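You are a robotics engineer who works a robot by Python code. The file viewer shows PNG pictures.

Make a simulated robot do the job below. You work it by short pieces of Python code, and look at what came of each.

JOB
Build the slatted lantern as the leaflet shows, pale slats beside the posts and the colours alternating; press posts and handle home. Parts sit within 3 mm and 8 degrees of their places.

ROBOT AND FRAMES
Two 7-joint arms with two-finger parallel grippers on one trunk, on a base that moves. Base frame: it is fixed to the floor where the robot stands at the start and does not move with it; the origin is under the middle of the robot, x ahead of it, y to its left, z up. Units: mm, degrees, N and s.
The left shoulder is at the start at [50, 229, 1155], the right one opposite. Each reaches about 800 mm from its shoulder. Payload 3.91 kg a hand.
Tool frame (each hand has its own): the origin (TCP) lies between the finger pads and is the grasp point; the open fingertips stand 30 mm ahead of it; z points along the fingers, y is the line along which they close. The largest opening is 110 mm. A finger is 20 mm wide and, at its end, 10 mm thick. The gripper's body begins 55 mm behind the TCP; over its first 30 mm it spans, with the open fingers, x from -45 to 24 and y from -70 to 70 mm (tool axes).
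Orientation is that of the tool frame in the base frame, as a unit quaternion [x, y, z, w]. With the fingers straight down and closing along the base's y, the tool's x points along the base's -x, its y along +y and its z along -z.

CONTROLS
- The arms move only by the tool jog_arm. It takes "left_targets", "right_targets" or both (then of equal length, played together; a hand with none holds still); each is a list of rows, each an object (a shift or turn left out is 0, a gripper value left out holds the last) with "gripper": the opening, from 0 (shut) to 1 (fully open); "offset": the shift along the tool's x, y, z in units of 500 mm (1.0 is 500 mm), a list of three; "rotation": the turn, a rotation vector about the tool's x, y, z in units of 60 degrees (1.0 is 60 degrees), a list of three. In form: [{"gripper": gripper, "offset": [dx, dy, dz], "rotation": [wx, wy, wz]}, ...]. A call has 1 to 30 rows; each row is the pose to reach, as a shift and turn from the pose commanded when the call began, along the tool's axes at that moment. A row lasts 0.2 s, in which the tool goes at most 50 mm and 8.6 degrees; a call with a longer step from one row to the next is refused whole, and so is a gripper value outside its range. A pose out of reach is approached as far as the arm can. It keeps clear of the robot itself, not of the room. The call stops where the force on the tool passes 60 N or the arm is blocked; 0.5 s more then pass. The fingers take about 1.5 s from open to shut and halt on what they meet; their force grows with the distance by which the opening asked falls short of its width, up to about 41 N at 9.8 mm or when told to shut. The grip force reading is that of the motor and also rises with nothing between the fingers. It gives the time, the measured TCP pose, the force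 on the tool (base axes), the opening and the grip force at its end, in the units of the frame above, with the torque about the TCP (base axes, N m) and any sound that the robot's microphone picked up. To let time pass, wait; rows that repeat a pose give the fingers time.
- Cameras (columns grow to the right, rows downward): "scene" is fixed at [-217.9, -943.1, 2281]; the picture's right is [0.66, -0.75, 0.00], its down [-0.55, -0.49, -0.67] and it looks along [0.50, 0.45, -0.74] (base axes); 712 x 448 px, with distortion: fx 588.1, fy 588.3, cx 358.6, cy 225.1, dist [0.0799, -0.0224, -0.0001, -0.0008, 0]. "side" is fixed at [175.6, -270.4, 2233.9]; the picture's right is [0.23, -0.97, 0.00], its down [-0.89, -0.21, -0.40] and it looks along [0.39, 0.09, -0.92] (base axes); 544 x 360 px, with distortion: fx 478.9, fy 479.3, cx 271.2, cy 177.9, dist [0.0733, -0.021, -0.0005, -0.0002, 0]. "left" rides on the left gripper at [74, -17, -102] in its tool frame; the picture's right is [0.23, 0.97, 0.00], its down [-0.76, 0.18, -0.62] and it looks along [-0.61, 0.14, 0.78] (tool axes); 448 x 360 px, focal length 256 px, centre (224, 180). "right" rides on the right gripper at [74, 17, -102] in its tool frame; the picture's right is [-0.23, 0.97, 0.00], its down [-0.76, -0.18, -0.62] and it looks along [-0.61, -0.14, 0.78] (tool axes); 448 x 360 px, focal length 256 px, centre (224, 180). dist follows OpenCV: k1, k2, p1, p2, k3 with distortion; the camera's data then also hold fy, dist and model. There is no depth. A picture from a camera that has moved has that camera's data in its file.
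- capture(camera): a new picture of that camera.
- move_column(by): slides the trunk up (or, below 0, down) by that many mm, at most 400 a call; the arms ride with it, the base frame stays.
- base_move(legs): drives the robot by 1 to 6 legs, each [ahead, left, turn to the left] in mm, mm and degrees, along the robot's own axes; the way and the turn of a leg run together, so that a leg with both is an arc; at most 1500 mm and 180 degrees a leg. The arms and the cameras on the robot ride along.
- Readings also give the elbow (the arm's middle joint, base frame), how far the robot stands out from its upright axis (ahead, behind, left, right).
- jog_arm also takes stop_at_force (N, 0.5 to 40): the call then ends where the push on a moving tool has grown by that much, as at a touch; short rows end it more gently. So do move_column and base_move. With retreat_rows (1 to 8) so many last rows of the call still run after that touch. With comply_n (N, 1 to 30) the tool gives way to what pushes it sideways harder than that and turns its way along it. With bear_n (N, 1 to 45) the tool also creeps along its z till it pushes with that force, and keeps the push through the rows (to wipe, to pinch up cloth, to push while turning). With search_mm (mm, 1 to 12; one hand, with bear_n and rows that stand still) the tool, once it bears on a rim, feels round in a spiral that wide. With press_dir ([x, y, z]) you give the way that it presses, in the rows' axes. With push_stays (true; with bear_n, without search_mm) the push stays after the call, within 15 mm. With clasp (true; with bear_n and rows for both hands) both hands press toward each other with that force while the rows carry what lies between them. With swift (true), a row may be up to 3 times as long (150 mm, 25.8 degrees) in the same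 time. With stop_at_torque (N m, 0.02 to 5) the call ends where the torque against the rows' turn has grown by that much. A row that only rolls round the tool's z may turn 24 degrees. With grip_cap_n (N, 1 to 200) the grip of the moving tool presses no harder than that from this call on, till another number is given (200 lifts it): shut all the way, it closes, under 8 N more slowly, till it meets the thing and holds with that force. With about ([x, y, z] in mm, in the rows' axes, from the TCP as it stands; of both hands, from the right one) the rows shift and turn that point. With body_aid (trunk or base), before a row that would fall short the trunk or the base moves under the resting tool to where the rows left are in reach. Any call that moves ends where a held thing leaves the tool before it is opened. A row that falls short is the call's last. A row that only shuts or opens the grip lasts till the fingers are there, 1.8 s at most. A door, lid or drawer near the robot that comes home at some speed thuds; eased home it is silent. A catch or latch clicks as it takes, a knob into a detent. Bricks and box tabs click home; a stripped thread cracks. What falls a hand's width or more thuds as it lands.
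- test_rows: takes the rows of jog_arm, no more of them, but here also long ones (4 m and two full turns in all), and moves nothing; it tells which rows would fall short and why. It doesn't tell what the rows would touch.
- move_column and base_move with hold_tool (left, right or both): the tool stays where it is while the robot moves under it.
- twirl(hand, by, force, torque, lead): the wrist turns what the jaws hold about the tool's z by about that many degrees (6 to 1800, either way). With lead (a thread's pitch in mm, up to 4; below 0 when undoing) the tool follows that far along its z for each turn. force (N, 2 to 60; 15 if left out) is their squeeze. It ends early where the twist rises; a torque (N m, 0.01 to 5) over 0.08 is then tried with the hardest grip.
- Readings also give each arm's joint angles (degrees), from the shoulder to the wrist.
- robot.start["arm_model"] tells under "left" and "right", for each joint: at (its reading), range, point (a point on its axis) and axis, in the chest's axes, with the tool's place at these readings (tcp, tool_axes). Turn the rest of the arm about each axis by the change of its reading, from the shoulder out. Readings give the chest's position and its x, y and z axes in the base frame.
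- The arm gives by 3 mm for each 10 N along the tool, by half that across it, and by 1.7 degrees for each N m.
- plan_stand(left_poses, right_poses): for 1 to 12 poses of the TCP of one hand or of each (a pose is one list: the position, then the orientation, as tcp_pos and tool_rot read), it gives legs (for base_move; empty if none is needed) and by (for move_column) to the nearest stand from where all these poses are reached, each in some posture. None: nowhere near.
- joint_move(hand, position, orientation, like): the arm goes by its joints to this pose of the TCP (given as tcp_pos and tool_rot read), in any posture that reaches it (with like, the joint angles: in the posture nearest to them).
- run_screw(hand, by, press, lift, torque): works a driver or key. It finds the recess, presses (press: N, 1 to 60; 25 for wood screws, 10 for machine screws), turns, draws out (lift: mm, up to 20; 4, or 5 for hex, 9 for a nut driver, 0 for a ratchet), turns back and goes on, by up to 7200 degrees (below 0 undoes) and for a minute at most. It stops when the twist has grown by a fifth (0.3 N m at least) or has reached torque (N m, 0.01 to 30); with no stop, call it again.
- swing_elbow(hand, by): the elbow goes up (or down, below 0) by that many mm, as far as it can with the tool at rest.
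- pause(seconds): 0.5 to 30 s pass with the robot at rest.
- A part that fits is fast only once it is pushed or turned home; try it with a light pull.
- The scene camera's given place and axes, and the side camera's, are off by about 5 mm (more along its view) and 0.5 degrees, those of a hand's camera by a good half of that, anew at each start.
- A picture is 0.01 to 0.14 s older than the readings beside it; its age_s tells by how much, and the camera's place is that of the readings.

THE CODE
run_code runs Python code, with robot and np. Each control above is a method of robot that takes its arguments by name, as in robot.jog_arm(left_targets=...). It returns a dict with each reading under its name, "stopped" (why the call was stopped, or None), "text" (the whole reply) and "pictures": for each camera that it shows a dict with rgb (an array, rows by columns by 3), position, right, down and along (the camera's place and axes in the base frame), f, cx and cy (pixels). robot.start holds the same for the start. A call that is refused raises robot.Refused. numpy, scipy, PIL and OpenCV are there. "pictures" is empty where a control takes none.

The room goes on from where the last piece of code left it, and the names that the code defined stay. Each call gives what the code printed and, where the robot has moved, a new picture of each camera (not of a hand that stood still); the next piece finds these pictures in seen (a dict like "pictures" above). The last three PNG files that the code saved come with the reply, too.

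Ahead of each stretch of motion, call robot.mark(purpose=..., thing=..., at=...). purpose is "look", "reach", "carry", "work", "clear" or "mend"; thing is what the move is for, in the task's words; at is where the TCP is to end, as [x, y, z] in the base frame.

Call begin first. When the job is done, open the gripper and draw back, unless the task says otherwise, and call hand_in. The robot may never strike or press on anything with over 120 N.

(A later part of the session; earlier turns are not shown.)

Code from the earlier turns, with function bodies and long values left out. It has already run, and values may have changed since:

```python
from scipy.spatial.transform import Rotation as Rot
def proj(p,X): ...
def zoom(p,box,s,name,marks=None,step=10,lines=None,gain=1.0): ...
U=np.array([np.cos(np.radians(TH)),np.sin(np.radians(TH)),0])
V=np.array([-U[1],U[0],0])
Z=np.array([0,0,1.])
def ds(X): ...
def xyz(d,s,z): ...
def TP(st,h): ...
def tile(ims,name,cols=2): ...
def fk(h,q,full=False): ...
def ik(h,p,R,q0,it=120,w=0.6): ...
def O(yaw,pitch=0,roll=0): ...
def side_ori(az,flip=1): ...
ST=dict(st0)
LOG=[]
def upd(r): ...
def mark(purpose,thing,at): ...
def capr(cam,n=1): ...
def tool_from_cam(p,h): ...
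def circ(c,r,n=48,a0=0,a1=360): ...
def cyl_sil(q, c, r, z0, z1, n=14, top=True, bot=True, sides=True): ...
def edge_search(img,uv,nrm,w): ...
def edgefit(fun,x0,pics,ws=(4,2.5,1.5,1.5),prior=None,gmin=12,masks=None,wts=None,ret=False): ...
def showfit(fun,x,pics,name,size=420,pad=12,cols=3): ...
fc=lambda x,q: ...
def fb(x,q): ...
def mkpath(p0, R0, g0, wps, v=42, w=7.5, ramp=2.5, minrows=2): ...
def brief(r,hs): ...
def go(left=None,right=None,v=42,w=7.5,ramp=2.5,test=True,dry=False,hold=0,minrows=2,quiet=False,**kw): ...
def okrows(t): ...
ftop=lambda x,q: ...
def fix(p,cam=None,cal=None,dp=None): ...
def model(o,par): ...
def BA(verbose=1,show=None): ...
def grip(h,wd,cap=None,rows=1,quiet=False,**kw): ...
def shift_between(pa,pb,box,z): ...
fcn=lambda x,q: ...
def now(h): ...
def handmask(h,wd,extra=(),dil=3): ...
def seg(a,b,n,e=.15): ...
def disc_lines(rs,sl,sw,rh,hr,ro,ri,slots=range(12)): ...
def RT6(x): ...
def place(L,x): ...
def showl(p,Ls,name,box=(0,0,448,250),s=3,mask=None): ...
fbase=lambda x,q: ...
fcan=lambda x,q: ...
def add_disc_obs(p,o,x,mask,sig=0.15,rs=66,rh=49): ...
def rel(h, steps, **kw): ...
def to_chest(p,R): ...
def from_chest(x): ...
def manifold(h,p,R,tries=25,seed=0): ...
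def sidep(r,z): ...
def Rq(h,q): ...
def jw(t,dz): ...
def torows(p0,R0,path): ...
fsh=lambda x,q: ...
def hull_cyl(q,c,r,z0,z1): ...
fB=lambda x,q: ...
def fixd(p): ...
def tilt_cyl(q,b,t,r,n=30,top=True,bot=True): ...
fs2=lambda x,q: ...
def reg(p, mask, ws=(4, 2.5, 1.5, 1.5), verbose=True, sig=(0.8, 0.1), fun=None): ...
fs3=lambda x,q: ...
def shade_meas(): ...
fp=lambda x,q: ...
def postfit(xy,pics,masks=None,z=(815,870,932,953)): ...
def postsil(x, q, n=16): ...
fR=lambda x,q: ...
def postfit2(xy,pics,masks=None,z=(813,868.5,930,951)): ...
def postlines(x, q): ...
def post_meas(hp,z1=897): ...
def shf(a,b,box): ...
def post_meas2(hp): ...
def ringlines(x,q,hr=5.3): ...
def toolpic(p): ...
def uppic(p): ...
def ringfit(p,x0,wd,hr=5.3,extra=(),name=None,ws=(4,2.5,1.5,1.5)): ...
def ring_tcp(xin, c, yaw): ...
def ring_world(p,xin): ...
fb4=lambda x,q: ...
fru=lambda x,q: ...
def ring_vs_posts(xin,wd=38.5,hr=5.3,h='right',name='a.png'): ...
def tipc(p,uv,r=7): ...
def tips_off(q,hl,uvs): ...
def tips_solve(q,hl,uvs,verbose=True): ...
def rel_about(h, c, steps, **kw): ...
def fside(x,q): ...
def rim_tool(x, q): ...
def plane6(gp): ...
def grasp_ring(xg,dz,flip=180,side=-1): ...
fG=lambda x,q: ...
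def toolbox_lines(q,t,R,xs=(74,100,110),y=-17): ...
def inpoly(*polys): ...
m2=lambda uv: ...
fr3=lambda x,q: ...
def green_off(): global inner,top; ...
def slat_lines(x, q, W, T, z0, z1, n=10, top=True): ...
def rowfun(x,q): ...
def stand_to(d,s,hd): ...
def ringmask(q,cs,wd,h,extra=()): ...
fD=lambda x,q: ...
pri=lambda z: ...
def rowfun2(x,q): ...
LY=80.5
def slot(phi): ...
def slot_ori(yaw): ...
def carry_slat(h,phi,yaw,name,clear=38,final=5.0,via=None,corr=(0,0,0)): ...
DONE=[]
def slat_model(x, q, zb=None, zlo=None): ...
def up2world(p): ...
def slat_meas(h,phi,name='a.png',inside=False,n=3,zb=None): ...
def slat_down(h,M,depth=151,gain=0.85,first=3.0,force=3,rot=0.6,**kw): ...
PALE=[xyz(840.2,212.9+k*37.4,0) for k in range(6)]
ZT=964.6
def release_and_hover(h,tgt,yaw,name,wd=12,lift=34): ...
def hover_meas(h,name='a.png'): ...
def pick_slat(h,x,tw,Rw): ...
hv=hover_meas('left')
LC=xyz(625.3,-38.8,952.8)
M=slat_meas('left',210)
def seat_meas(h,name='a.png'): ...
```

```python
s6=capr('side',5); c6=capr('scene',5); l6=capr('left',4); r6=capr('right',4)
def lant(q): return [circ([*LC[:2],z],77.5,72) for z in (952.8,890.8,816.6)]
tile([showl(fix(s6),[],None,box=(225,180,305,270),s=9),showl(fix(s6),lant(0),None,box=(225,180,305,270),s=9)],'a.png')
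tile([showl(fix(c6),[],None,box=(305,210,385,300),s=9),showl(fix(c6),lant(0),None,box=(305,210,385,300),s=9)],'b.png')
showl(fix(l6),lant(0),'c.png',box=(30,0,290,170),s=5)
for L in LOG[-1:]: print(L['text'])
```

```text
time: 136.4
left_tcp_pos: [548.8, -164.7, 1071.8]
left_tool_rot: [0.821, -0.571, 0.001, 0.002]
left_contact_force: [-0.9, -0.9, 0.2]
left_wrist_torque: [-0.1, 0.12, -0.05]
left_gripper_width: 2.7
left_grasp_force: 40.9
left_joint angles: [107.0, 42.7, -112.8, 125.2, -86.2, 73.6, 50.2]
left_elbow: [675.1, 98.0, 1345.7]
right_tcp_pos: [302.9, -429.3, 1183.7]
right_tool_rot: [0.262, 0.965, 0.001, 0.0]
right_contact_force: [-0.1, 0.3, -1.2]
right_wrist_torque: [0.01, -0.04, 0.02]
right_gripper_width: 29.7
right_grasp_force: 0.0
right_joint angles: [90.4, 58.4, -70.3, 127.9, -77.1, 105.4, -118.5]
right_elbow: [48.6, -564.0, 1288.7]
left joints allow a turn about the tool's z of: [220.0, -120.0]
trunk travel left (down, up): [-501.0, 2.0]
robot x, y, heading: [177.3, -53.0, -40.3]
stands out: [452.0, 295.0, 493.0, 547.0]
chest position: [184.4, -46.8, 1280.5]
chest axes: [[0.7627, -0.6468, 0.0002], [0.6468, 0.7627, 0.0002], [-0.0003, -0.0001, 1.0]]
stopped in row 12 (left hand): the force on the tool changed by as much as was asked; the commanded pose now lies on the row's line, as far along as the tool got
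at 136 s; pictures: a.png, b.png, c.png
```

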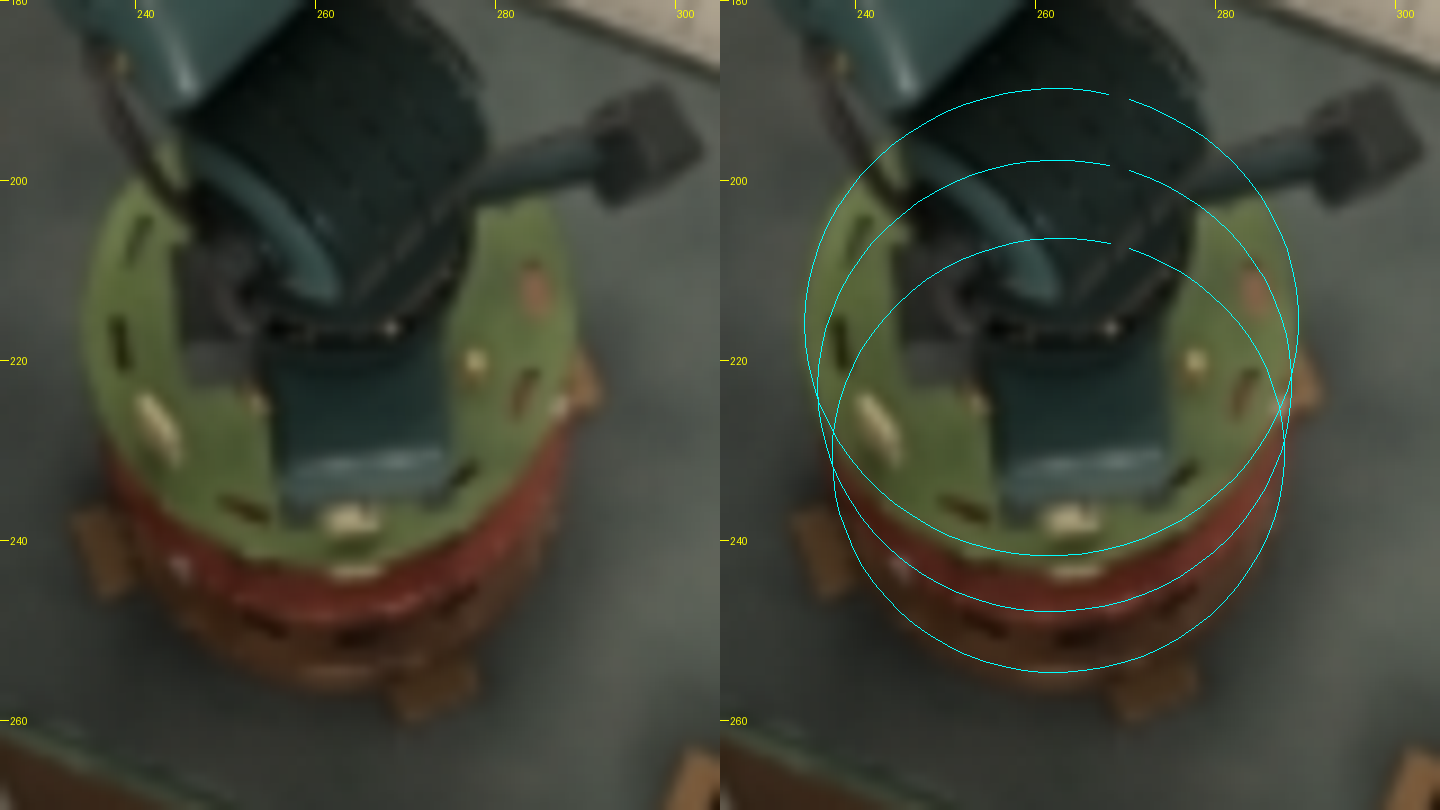

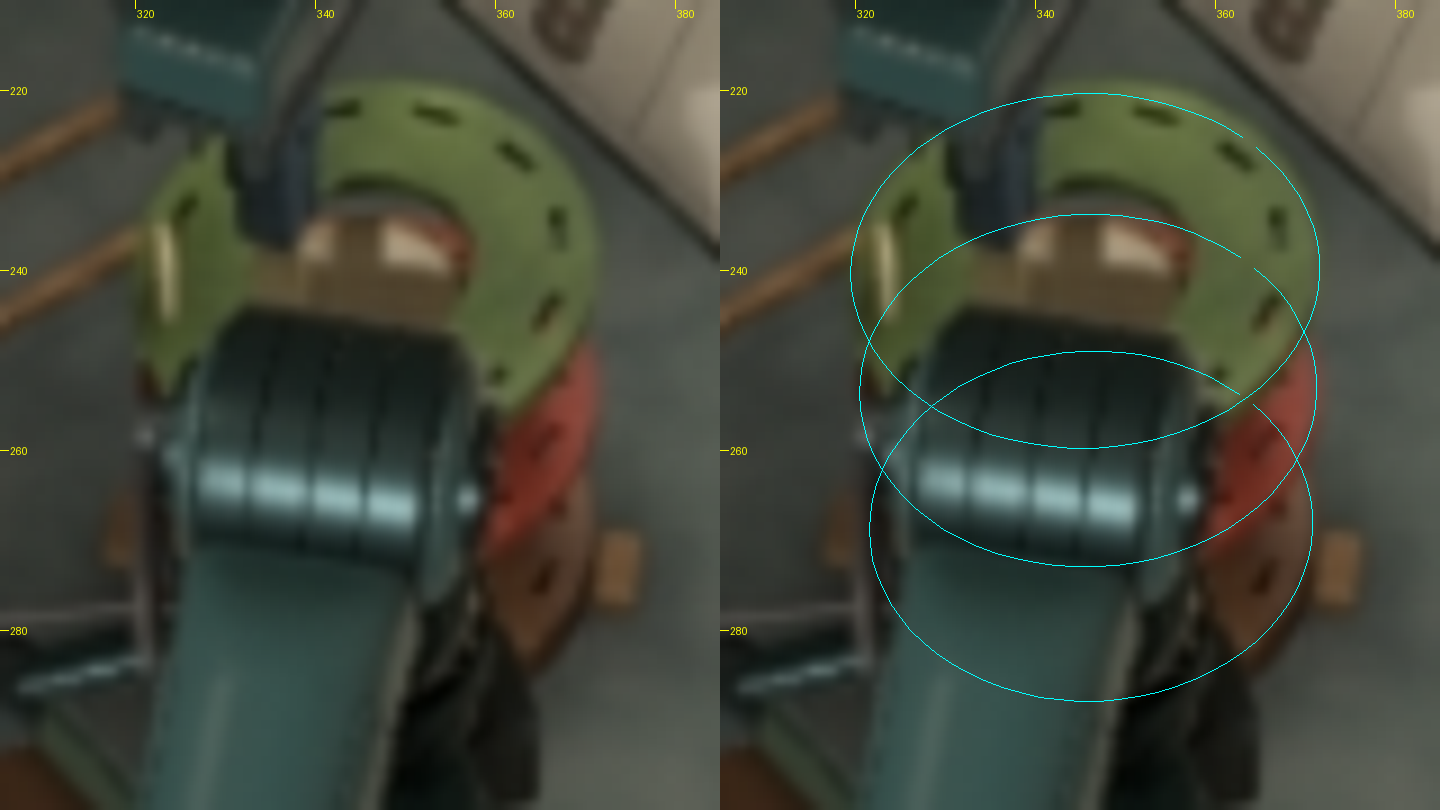

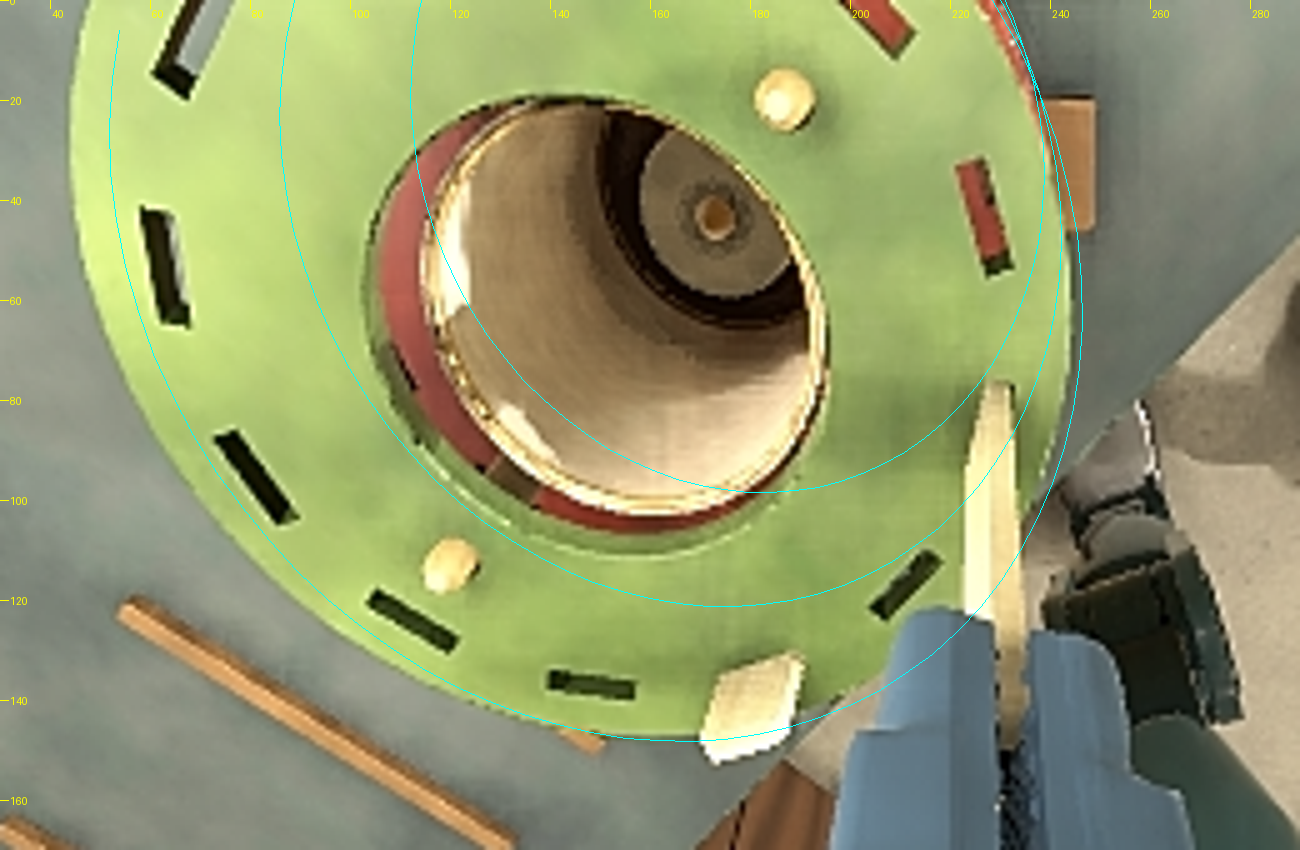

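```python
LCd=ds(LC)
def blk(az,r,z): return xyz(LCd[0]-r*np.cos(np.radians(az)),LCd[1]-r*np.sin(np.radians(az)),z)
print(ST['right_joint angles'])
for az in (60,):
  for fl in (1,-1):
    for z in (906,):
        print('az',az,'flip',fl,'camera towards',ds(side_ori(az,fl).as_matrix()[:,0]))
        for q_,mg,el in manifold('right',blk(az,96,z),side_ori(az,fl),tries=45)[::2]: print('   ',q_.round(0),round(mg),el.round(0))
```

```text
[90.4, 58.4, -70.3, 127.9, -77.1, 105.4, -118.5]
az 60 flip 1 camera towards [-0.87  0.5   0.  ]
    [  8.  -9. -16.  69.  87. -73. -11.] 14 [ 197. -226.  981.]
    [ 15.   4. -38.  69. -70.  58. 166.] 6 [ 192. -296.  985.]
    [ 16.   5. -39.  69. 112. -57. -14.] 28 [ 193. -300.  986.]
    [ 18.   8. -45.  69. 118. -54. -16.] 31 [ 195. -317.  991.]
    [ 31.  16. -70.  69. -30.  42. 149.] 23 [ 221. -378. 1024.]
    [ 36.  17. -79.  69. -17.  40. 142.] 30 [ 234. -392. 1038.]
    [ 39.  18. -85.  69.  -9.  40. 137.] 35 [ 243. -400. 1048.]
    [ 44.  18. -93.  69.   3.  40. 130.] 41 [ 256. -409. 1062.]
    [  60.   13. -121.   69.   43.   46.  108.] 26 [ 311. -416. 1117.]
    [  60.   13. -122.   69.   45.   47.  108.] 25 [ 313. -415. 1119.]
    [  65.    9. -133.   69.   58.   52.  102.] 14 [ 336. -406. 1140.]
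az 60 flip -1 camera towards [ 0.87 -0.5   0.  ]
    [ 10.  -3. -24.  69. -84.  67. -11.] 20 [ 193. -253.  980.]
    [ 12.   0. -30.  69. 102. -63. 168.] 4 [ 191. -273.  981.]
    [ 13.   1. -32.  69. 104. -62. 168.] 4 [ 191. -279.  982.]
    [ 16.   6. -41.  69. -66.  56. -15.] 29 [ 194. -306.  988.]
    [ 20.   9. -48.  69. -58.  52. -17.] 32 [ 198. -327.  995.]
    [ 21.  11. -52.  69. -54.  50. -19.] 34 [ 201. -337.  998.]
    [ 25.  13. -59.  69. -45.  47. -23.] 36 [ 207. -353. 1007.]
    [ 25.  13. -60.  69. -44.  46. -23.] 36 [ 208. -356. 1008.]
    [ 27.  14. -62.  69. -40.  45. -25.] 37 [ 211. -362. 1012.]
    [ 28.  15. -65.  69. -37.  44. -27.] 38 [ 214. -367. 1016.]
    [ 37.  17. -82.  69. -13.  40. -40.] 40 [ 238. -396. 1042.]
    [ 39.  18. -84.  69. -10.  40. -42.] 41 [ 241. -399. 1046.]
    [ 41.  18. -88.  69.  -4.  40. -45.] 41 [ 248. -404. 1054.]
    [ 47.  17. -98.  69.  11.  40. -54.] 40 [ 265. -413. 1072.]
    [  50.   17. -103.   69.   19.   41.  -59.] 40 [ 275. -416. 1082.]
    [  50.   17. -104.   69. -160.  -41.  121.] 4 [ 277. -416. 1083.]
    [  52.   16. -106.   69.   23.   41.  -61.] 39 [ 281. -417. 1088.]
    [  55.   15. -112.   69. -148.  -43.  114.] 16 [ 293. -418. 1100.]
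    [  61.   12. -124.   69.   47.   47.  -74.] 23 [ 317. -414. 1123.]
    [  64.   10. -129.   69. -127.  -50.  104.] 18 [ 328. -410. 1132.]
at 136 s; pictures: none, as the robot has not moved
```

```python
import inspect
ps=capr('scene',2); pd=capr('side',2); pl=capr('left',2)
from PIL import Image
Image.fromarray(ps['rgb'].astype(np.uint8)).resize((1424,896),Image.LANCZOS).save('a.png')
Image.fromarray(pd['rgb'].astype(np.uint8)).resize((1360,900),Image.LANCZOS).save('b.png')
Image.fromarray(pl['rgb'].astype(np.uint8)).resize((1344,1080),Image.LANCZOS).save('c.png')
print({k:v for k,v in ST.items() if k not in('text','pictures')})
```

```text
{'stopped': "stopped in row 12 (left hand): the force on the tool changed by as much as was asked; the commanded pose now lies on the row's line, as far along as the tool got", 'time': 136.4, 'left_tcp_pos': [548.8, -164.7, 1071.8], 'left_tool_rot': [0.821, -0.571, 0.001, 0.002], 'left_contact_force': [-0.9, -0.9, 0.2], 'left_wrist_torque': [-0.1, 0.12, -0.05], 'left_gripper_width': 2.7, 'left_grasp_force': 40.9, 'left_joint angles': [107.0, 42.7, -112.8, 125.2, -86.2, 73.6, 50.2], 'left_elbow': [675.1, 98.0, 1345.7], 'right_tcp_pos': [302.9, -429.3, 1183.7], 'right_tool_rot': [0.262, 0.965, 0.001, 0.0], 'right_contact_force': [-0.1, 0.3, -1.2], 'right_wrist_torque': [0.01, -0.04, 0.02], 'right_gripper_width': 29.7, 'right_grasp_force': 0.0, 'right_joint angles': [90.4, 58.4, -70.3, 127.9, -77.1, 105.4, -118.5], 'right_elbow': [48.6, -564.0, 1288.7], 'trunk travel left (down, up)': [-501.0, 2.0], 'robot x, y, heading': [177.3, -53.0, -40.3], 'stands out': [452.0, 295.0, 493.0, 547.0], 'chest position': [184.4, -46.8, 1280.5], 'chest axes': [[0.7627, -0.6468, 0.0002], [0.6468, 0.7627, 0.0002], [-0.0003, -0.0001, 1.0]], 'arm_model':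 {'left': {'at': [101.14, 49.35, -85.65, 106.82, -79.21, 100.05, -121.26], 'range': [[-66.0, 170.0], [-23.0, 147.0], [-147.0, 147.0], [2.0, 144.0], [-164.0, 164.0], [-115.0, 115.0], [-172.0, 172.0]], 'point': [[50.0, 164.6, 0.0], [50.0, 229.0, 0.0], [109.4, 299.6, 11.7], [262.7, 451.2, 43.4], [328.2, 381.2, 63.9], [432.6, 209.6, 99.5], [432.6, 209.6, 44.5]], 'axis': [[0.0, -1.0, 0.0], [-0.1931, 0.0, 0.9812], [-0.6392, -0.7587, -0.1258], [0.2491, -0.0494, -0.9672], [-0.5116, 0.8413, -0.1747], [0.8544, 0.5195, -0.0001], [-0.0001, 0.0003, 1.0]], 'slides': [False, False, False, False, False, False, False], 'tcp': [432.6, 209.5, -90.5], 'tool_axes': [[-1.0, -0.0007, -0.0001], [-0.0007, 1.0, -0.0003], [0.0001, -0.0003, -1.0]]}, 'right': {'at': [91.89, 42.8, -70.48, 102.82, -83.73, 109.92, -118.61], 'range': [[-66.0, 170.0], [-23.0, 147.0], [-147.0, 147.0], [2.0, 144.0], [-164.0, 164.0], [-115.0, 115.0], [-172.0, 172.0]], 'point': [[50.0, -164.6, 0.0], [50.0, -229.0, 0.0], [118.2, -292.2, 2.3], [289.9, -425.8, 14.6], [350.3, -356.8, 49.4], [442.2, -188.4, 118.9], [442.2, -188.4, 63.9]], 'axis': [[0.0, -1.0, 0.0], [0.033, 0.0, -0.9995], [0.7333, -0.6794, 0.0242], [-0.258, -0.2452, 0.9345], [0.4506, 0.8251, 0.3409], [-0.8777, 0.4792, 0.0002], [-0.0001, 0.0002, -1.0]], 'slides': [False, False, False, False, False, False, False], 'tcp': [442.2, -188.4, -71.1], 'tool_axes': [[-1.0, 0.0005, 0.0001], [0.0005, 1.0, 0.0002], [-0.0001, 0.0002, -1.0]]}}, "left joints allow a turn about the tool's z of": [220.0, -120.0], "right joints allow a turn about the tool's z of": [290.0, -50.0], 'left_mean force': [-0.05, -0.29, 0.2], 'right_mean force': [-0.01, -0.11, -0.14], 'stopped in row 6 (left hand)': "the force on the tool changed by as much as was asked; the commanded pose now lies on the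 row's line, as far along as the tool got", 'stopped in row 7 (right hand)': "the force on the tool changed by as much as was asked; the commanded pose now lies on the row's line, as far along as the tool got", 'heard': 'snap', 'stopped in row 8 (right hand)': "the force on the tool changed by as much as was asked; the commanded pose now lies on the row's line, as far along as the tool got", 'stopped in row 5 (right hand)': "the force on the tool changed by as much as was asked; the commanded pose now lies on the row's line, as far along as the tool got", 'stopped in row 8 (left hand)': "the force on the tool changed by as much as was asked; the commanded pose now lies on the row's line, as far along as the tool got", 'stopped in row 24 (left hand)': "the force on the tool changed by as much as was asked; the commanded pose now lies on the row's line, as far along as the tool got", 'stopped in row 12 (left hand)': "the force on the tool changed by as much as was asked; the commanded pose now lies on the row's line, as far along as the tool got"}
at 136 s; pictures: a.png, b.png, c.png
```

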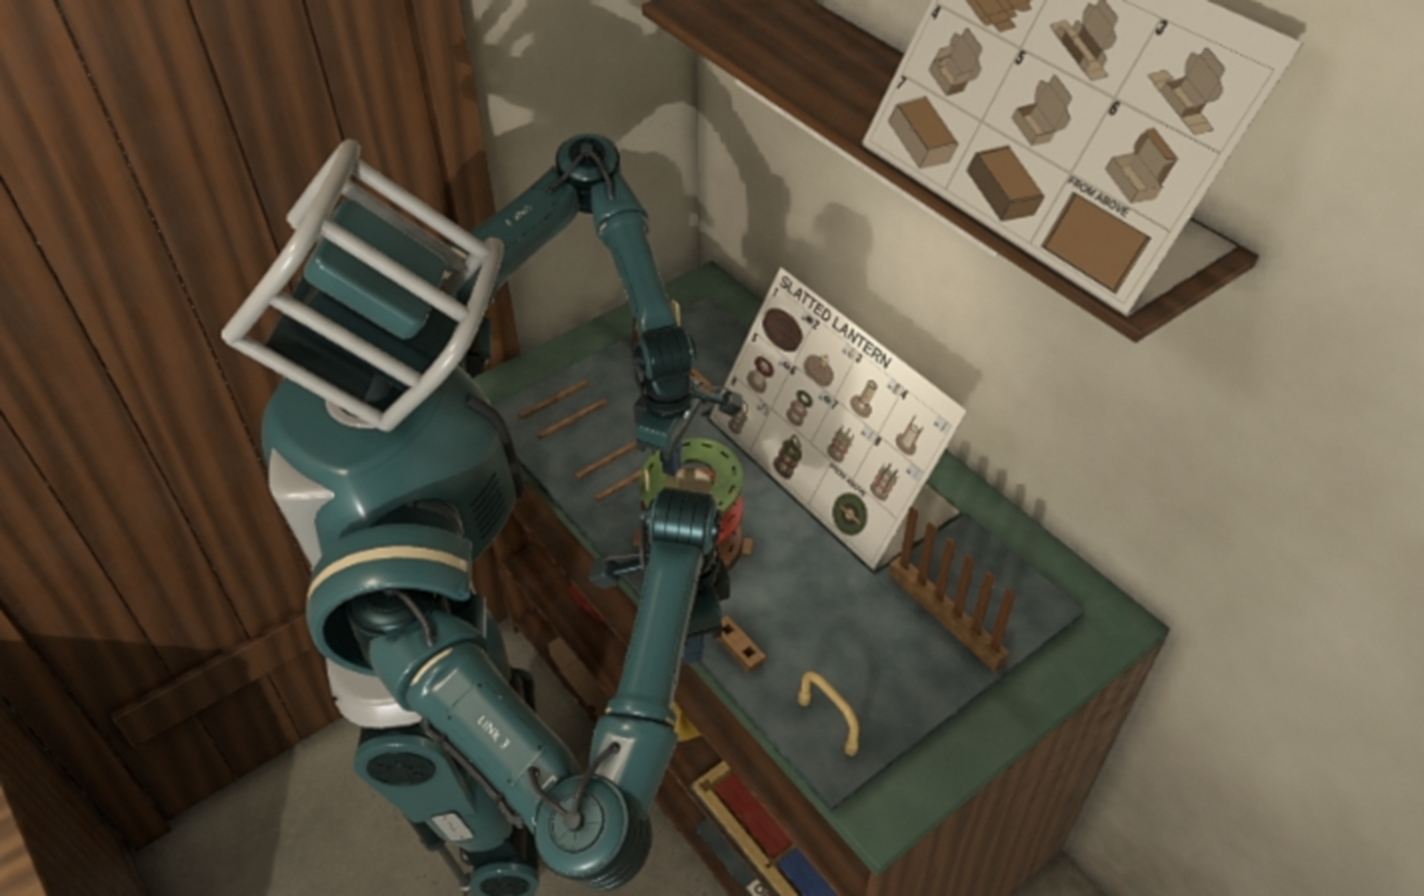

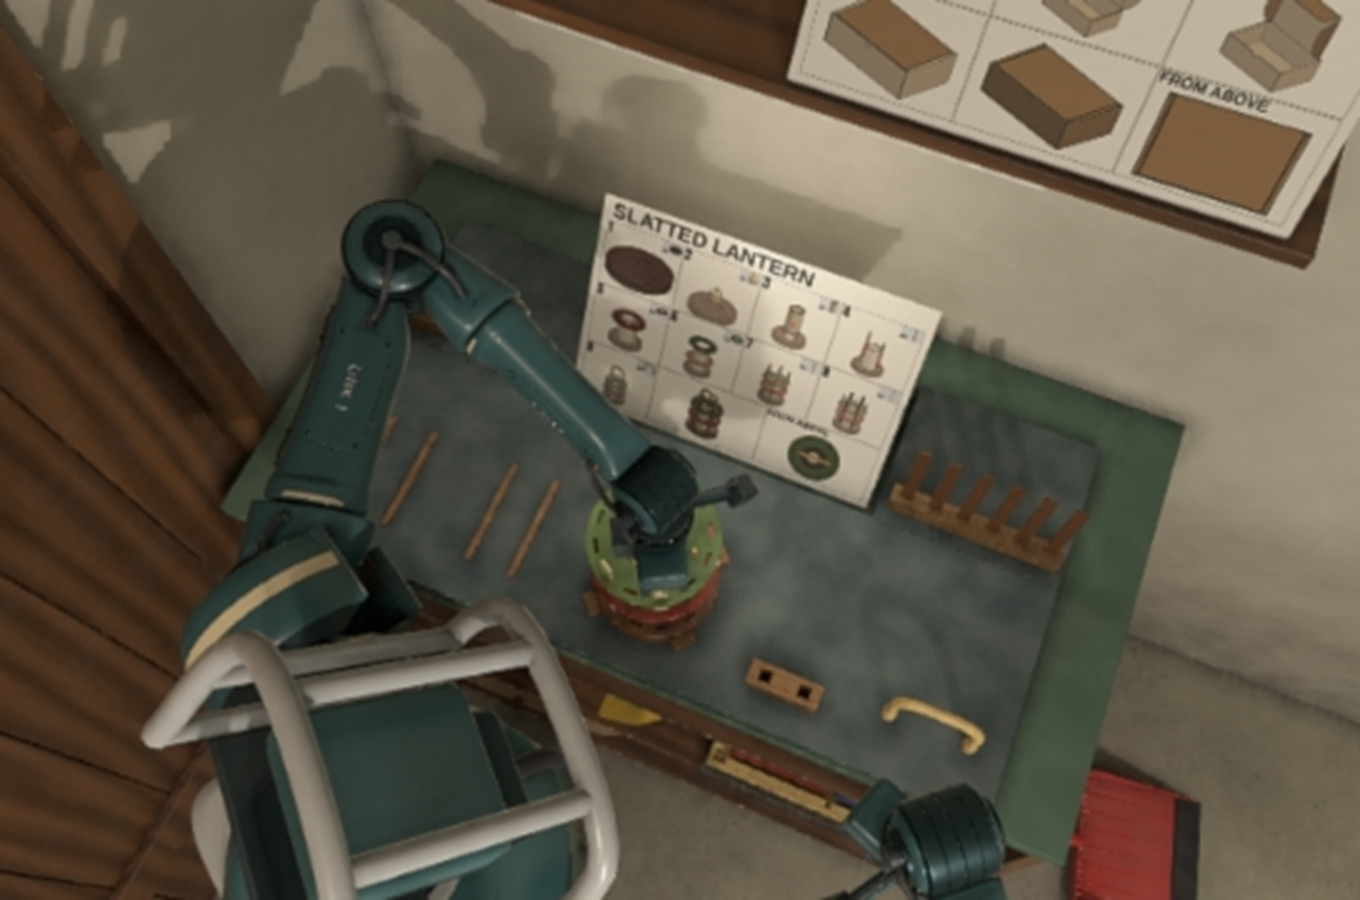

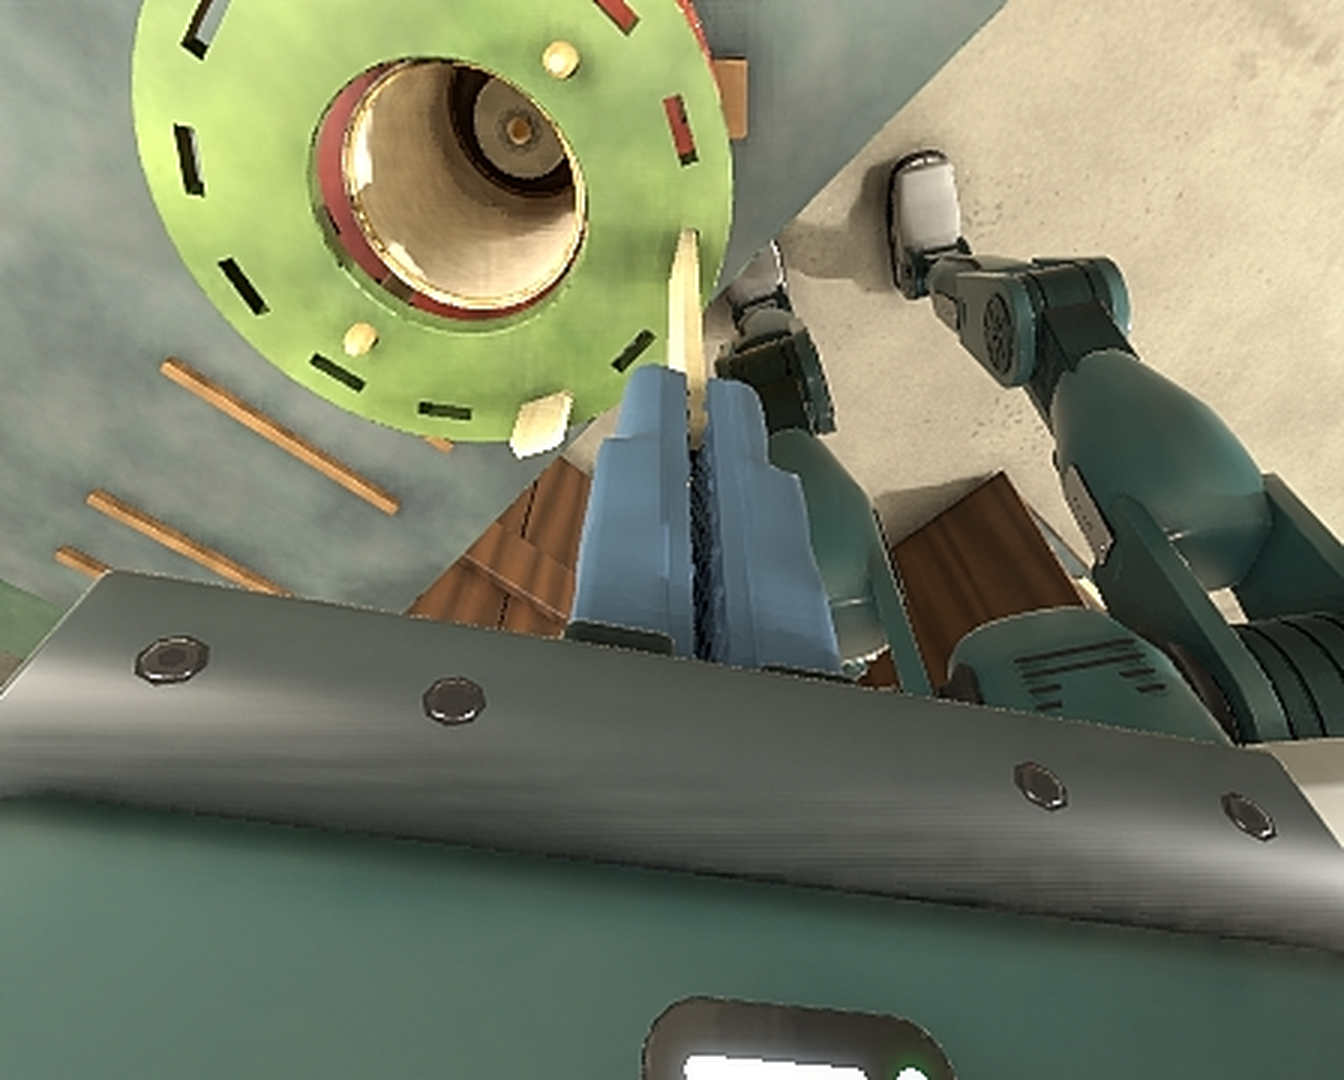

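```python
np.set_printoptions(precision=1,suppress=True,linewidth=160)
q0=np.array(ST['right_joint angles'])
for az in (60,):
  for fl in (-1,1):
    R=side_ori(az,fl); ms=manifold('right',blk(az,96,906),R,tries=40)
    print(az,fl,len(ms))
    for q,mg,el in ms[::max(1,len(ms)//8)]: print('  ',q.round(0),round(mg),el.round(0))
```

```text
60 -1 35
   [ 10.  -3. -24.  69. -84.  67. -11.] 20 [ 193. -253.  980.]
   [ 13.   1. -32.  69. 104. -62. 168.] 4 [ 191. -279.  982.]
   [ 20.   9. -48.  69. -58.  52. -17.] 32 [ 198. -327.  995.]
   [ 25.  13. -59.  69. -45.  47. -23.] 36 [ 207. -354. 1007.]
   [ 28.  15. -65.  69. -37.  44. -27.] 38 [ 214. -367. 1016.]
   [ 41.  18. -88.  69.  -4.  40. -45.] 41 [ 248. -404. 1054.]
   [  50.   17. -103.   69.   19.   41.  -59.] 40 [ 275. -416. 1082.]
   [  55.   15. -112.   69.   31.   43.  -66.] 35 [ 293. -418. 1099.]
   [  61.   12. -124.   69.   48.   48.  -74.] 23 [ 318. -414. 1123.]
60 1 18
   [  8.  -9. -16.  69.  87. -73. -11.] 14 [ 197. -226.  981.]
   [ 15.   4. -38.  69. -70.  58. 166.] 6 [ 192. -296.  985.]
   [ 16.   5. -39.  69. 112. -57. -14.] 28 [ 193. -300.  986.]
   [ 18.   8. -45.  69. 119. -53. -16.] 31 [ 196. -319.  991.]
   [ 33.  16. -74.  69. 155. -42. -33.] 9 [ 226. -384. 1029.]
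   [ 36.  17. -80.  69. -16.  40. 142.] 30 [ 235. -394. 1040.]
   [ 41.  18. -87.  69.  -5.  40. 135.] 37 [ 247. -403. 1052.]
   [ 47.  18. -97.  69.  10.  40. 126.] 41 [ 265. -412. 1071.]
   [  65.    9. -133.   69.   58.   52.  102.] 14 [ 336. -406. 1140.]
at 136 s; pictures: none, as the robot has not moved
```

```python
Rp=side_ori(60,-1)
def ikw(h,p,R,q0,**k):
    pc,Rc=to_chest(p,R); return ik(h,pc,Rc,q0,**k)
pS=blk(60,135,925)
qS,e,a,mg,el=ikw('right',pS,Rp,[47,17,-98,69,11,40,-54],w=0); print(qS,e,a,mg)
def show_q(h,q):
    T,RR,P,A=fk(h,q,True); t=from_chest(T); R=Rq(h,q)
    print(q.round(0),'tcp',ds(t).round(0),'tip',ds(t+R.apply([0,0,30])).round(0),'cam',ds(t+R.apply([90,17 if h=='right' else -17,-102])).round(0),'wrist',ds(from_chest(P[5])).round(0),'elb',ds(from_chest(P[3])).round(0))
for t in np.linspace(0,1,9): show_q('right',q0*(1-t)+qS*t)
p0,R0=now('right'); print(np.degrees((Rp*R0.inv()).magnitude()))
Rs=[Rq('right',q0*(1-t)+qS*t) for t in np.linspace(0,1,21)]
print(sum(np.degrees((b*a.inv()).magnitude()) for a,b in zip(Rs,Rs[1:])))
```

```text
[ 48.9  25.1 -98.3  76.6  11.   39.7 -53.2] 2.4158453015843406e-13 1.0478266824565157e-14 48.14188448985851
[  90.   58.  -70.  128.  -77.  105. -118.] tcp [ 371. -374. 1183.] tip [ 371. -374. 1153.] cam [ 293. -327. 1285.] wrist [ 371. -375. 1373.] elb [ 140. -547. 1288.]
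[  85.   54.  -74.  121.  -66.   97. -110.] tcp [ 382. -326. 1155.] tip [ 378. -317. 1127.] cam [ 329. -304. 1279.] wrist [ 410. -386. 1333.] elb [ 162. -545. 1270.]
[  80.   50.  -77.  115.  -55.   89. -102.] tcp [ 396. -281. 1137.] tip [ 388. -263. 1114.] cam [ 373. -286. 1273.] wrist [ 443. -392. 1284.] elb [ 183. -539. 1248.]
[ 75.  46. -81. 109. -44.  81. -94.] tcp [ 416. -242. 1126.] tip [ 408. -218. 1110.] cam [ 426. -277. 1258.] wrist [ 468. -393. 1229.] elb [ 201. -531. 1223.]
[ 70.  42. -84. 102. -33.  73. -86.] tcp [ 444. -211. 1112.] tip [ 438. -183. 1103.] cam [ 482. -276. 1227.] wrist [ 485. -388. 1168.] elb [ 216. -520. 1197.]
[ 64.  38. -88.  96. -22.  64. -78.] tcp [ 479. -190. 1089.] tip [ 477. -160. 1086.] cam [ 535. -281. 1174.] wrist [ 493. -378. 1105.] elb [ 228. -506. 1170.]
[ 59.  33. -91.  89. -11.  56. -70.] tcp [ 514. -175. 1050.] tip [ 517. -145. 1051.] cam [ 575. -287. 1099.] wrist [ 491. -363. 1043.] elb [ 237. -488. 1142.]
[ 54.  29. -95.  83.  -0.  48. -61.] tcp [ 542. -164.  995.] tip [ 552. -136.  997.] cam [ 594. -291. 1007.] wrist [ 481. -344.  982.] elb [ 242. -468. 1115.]
[ 49.  25. -98.  77.  11.  40. -53.] tcp [ 558. -156.  925.] tip [ 573. -130.  925.] cam [ 585. -289.  908.] wrist [ 463. -320.  925.] elb [ 244. -446. 1088.]
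173.45816691142846
194.78170347191818
at 136 s; pictures: none, as the robot has not moved
```

```python
def prop_pos(az,r,z,lat=0):
    a=np.radians(az); return xyz(LCd[0]-r*np.cos(a)-lat*np.sin(a),LCd[1]-r*np.sin(a)+lat*np.cos(a),z)
pS=prop_pos(60,124,904,8); print(ds(pS))
qS,e,a,mg,el=ikw('right',pS,Rp,[47,17,-98,69,11,40,-54],w=0)
azv=xyz(np.cos(np.radians(60)),np.sin(np.radians(60)),0)
wr=[]
for t in (.2,.4,.6,.8):
    q=q0*(1-t)+qS*t; T=from_chest(fk('right',q)[0])-azv*28*np.sin(np.pi*t**1.6)
    wr.append((T,Rq('right',q),51.3,40)); print(ds(T))
wr.append((pS,Rp,51.3))
pl_,Rl_=now('left'); er=(slot(210)-LC)/66
wl=[(pl_+0.6*er+[0,0,6.3],None)]
t=go(left=wl,right=wr,dry=True,w=7.6)
```

```text
[ 556.4 -142.2  904. ]
[ 388.9 -304.  1141.1]
[ 416.2 -249.8 1117.5]
[ 463.  -213.4 1083. ]
[ 518.3 -182.1 1012.8]
29 rows; every row is in reach
at 136 s; pictures: scene, side
```

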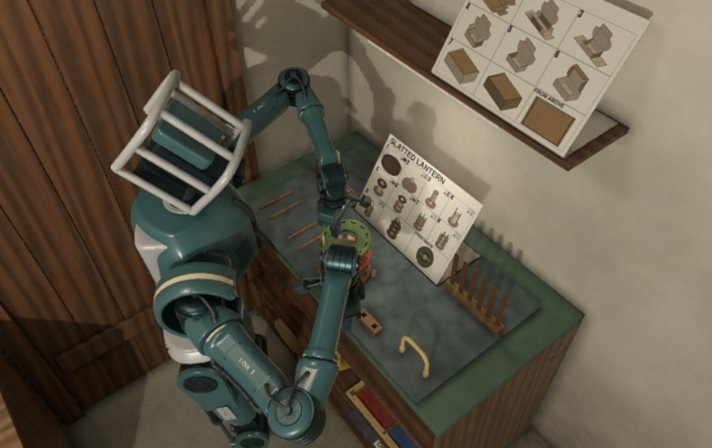

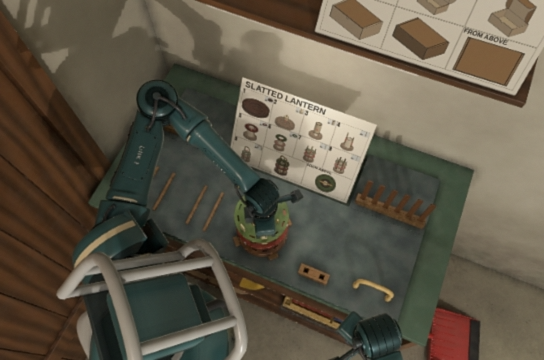

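```python
mark('mend','steady the rings for the pale slat',prop_pos(60,96,905,8))
r=go(left=wl,right=wr,w=7.6)
pr=capr('right',3); pl=capr('left',3)
zoom(pr,(0,0,448,360),3,'a.png',step=20); zoom(pl,(0,0,300,200),4,'b.png',step=20)
```

```text
t=142.5 left dsz [ 568.4  -72.2 1078.9] ypr [120.1   0.2  -0.1] F [-0.9, -0.1, 0.1] T [0.03, 0.01, -0.02] w 2.7 gf 41.6 q [107.5, 42.3, -112.2, 125.2, -85.4, 74.3, 50.5] elbow [ 649.  205. 1346.]
t=142.5 right dsz [ 555.9 -143.3  903.2] ypr [150.1  -0.2 -90.2] F [-1.0, 1.0, 0.1] T [0.01, -0.01, 0.0] w 51.6 gf 0.0 q [38.9, 22.2, -85.8, 71.7, -6.6, 41.5, -44.3] elbow [ 226. -416. 1054.]
["left joints allow a turn about the tool's z of: [220.0, -120.0]", "right joints allow a turn about the tool's z of: [250.0, -150.0]"]
at 143 s; pictures: scene, right, left, side, a.png, b.png
```

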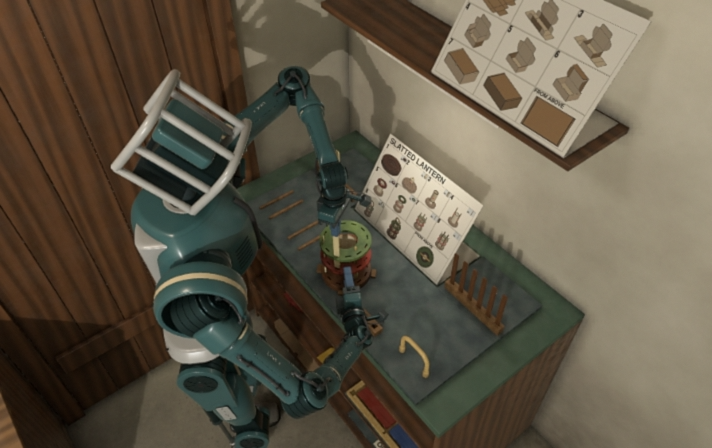

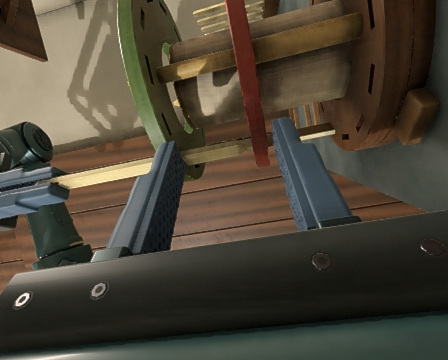

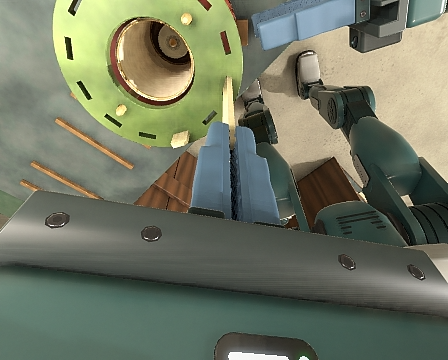

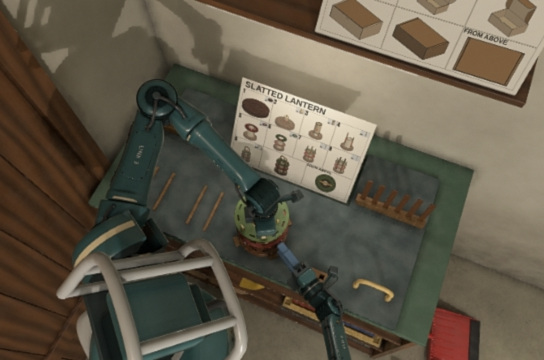

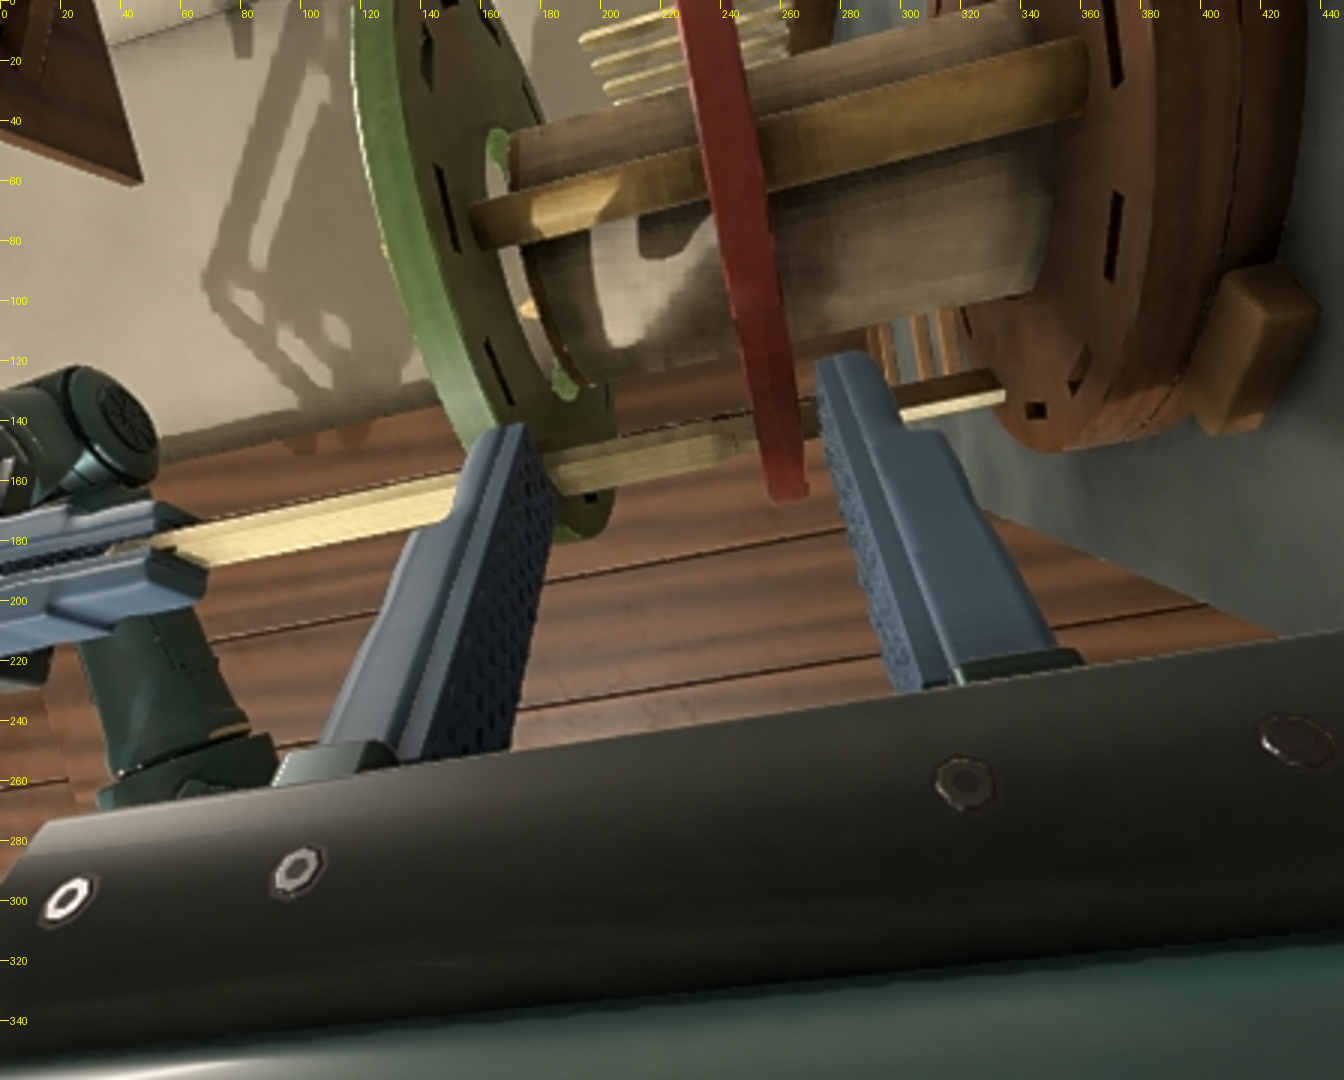

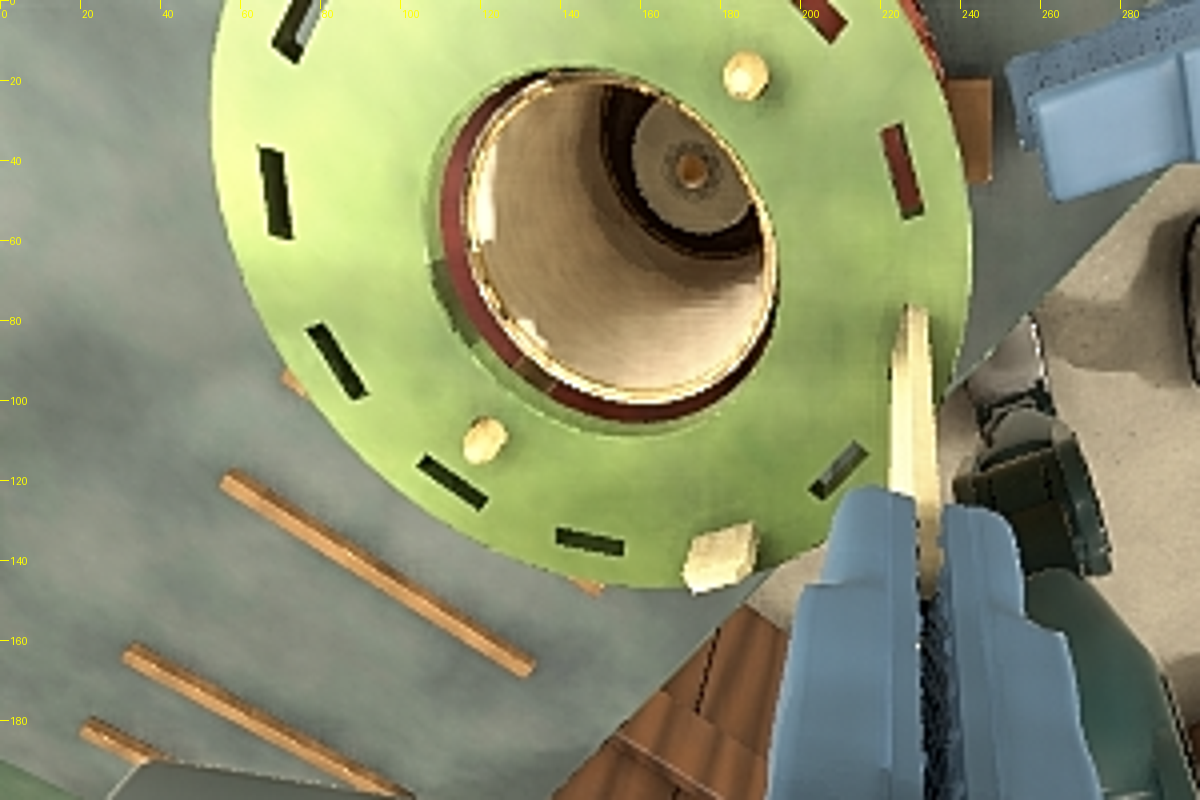

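```python
np.set_printoptions(precision=2,suppress=True,linewidth=160)
def arc(r,z,a0,a1,n=30):
    a=np.radians(np.linspace(a0,a1,n)); return np.c_[r*np.cos(a),r*np.sin(a),np.full(n,z)]
def side_lines(x,q,T=9.8):
    # x: cx,cy, zg top, tiltg(about V), rollg, zr top, tiltr, rollr
    c=np.array([x[0],x[1]]); v=np.array(q['position'][:2])-c; a0=np.degrees(np.arctan2(v[1],v[0])); hw=np.degrees(np.arccos(77.5/np.linalg.norm(v)))-6
    L=[]
    for z,t,ro in ((x[2],x[3],x[4]),(x[5],x[6],x[7])):
        M=Rot.from_rotvec(np.radians(t)*V+np.radians(ro)*U).as_matrix()
        for dz in (T,0): L.append(arc(77.5,dz,a0-hw,a0+hw)@M.T+[x[0],x[1],z-T])
    L.append(arc(77.5,0,a0-hw,a0+hw)+[x[0],x[1],816.6])
    return L
def ring_side(h,p=None,name='a.png',x0=None,ws=(5,3,1.5,1.3)):
    p=p or capr(h,3); q=fix(p)
    x0=x0 or [LC[0],LC[1],952.8,0,0,890.8,0,0]
    x=edgefit(side_lines,x0,[q],masks=[handmask(h,ST[h+'_gripper_width'],dil=2)],ws=ws,gmin=5,prior=([LC[0],LC[1],952.8,0,0,890.8,0,0],[1,1,2,6,1,2,6,1]))
    t,R=tool_from_cam(p,h); tw,Rw=up2world(p); w=ST[h+'_gripper_width']
    tip=tw+Rw.apply([0,0,-30])
    print('green z %.1f tilt(far down +) %.2f roll %.2f | red z %.1f tilt %.2f roll %.2f'%tuple(x[2:]),'| tip mid',ds(tip),'r %.1f'%np.linalg.norm(tip[:2]-x[:2]),'pads z %.1f %.1f'%(tip[2]+w/2,tip[2]-w/2))
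    if name: showl(q,side_lines(x,q),name,box=(60,0,400,220),s=4)
    return x,tip
xr,tip=ring_side('right',pr)
M=slat_meas('left',210,'b.png',inside=True,zb=182.3)
```

```text
fit [608.88, -139.03, 950.72, -0.8, -1.56, 888.15, 0.15, 0.16] +- [0.25, 0.34, 0.5, 0.26, 0.36, 0.55, 0.21, 0.41] n [78] med 0.28
green z 950.7 tilt(far down +) -0.80 roll -1.56 | red z 888.1 tilt 0.15 roll 0.16 | tip mid [ 570.72 -117.73  902.49] r 98.2 pads z 928.3 876.7
fit [610.92, -142.28, 953.52, 80.19, -0.2, -0.04] +- [0.06, 0.08, 0.23, 0.06, 0.17, 0.16] n [150] med 0.12
fit [0.19, 0.06, 0.18, -0.11, 4.08] +- [2.72, 0.77, 0.88, 0.27, 0.19] n [39] med 0.09
phi 210 foot-slot rad 0.10 tan 1.29 up -55.9 | top-slot rad 0.44 tan 0.73 | yaw err 0.29 | ring [626.12 -37.86 953.52] [80.19 -0.2  -0.04]
at 143 s; pictures: a.png, b.png
```

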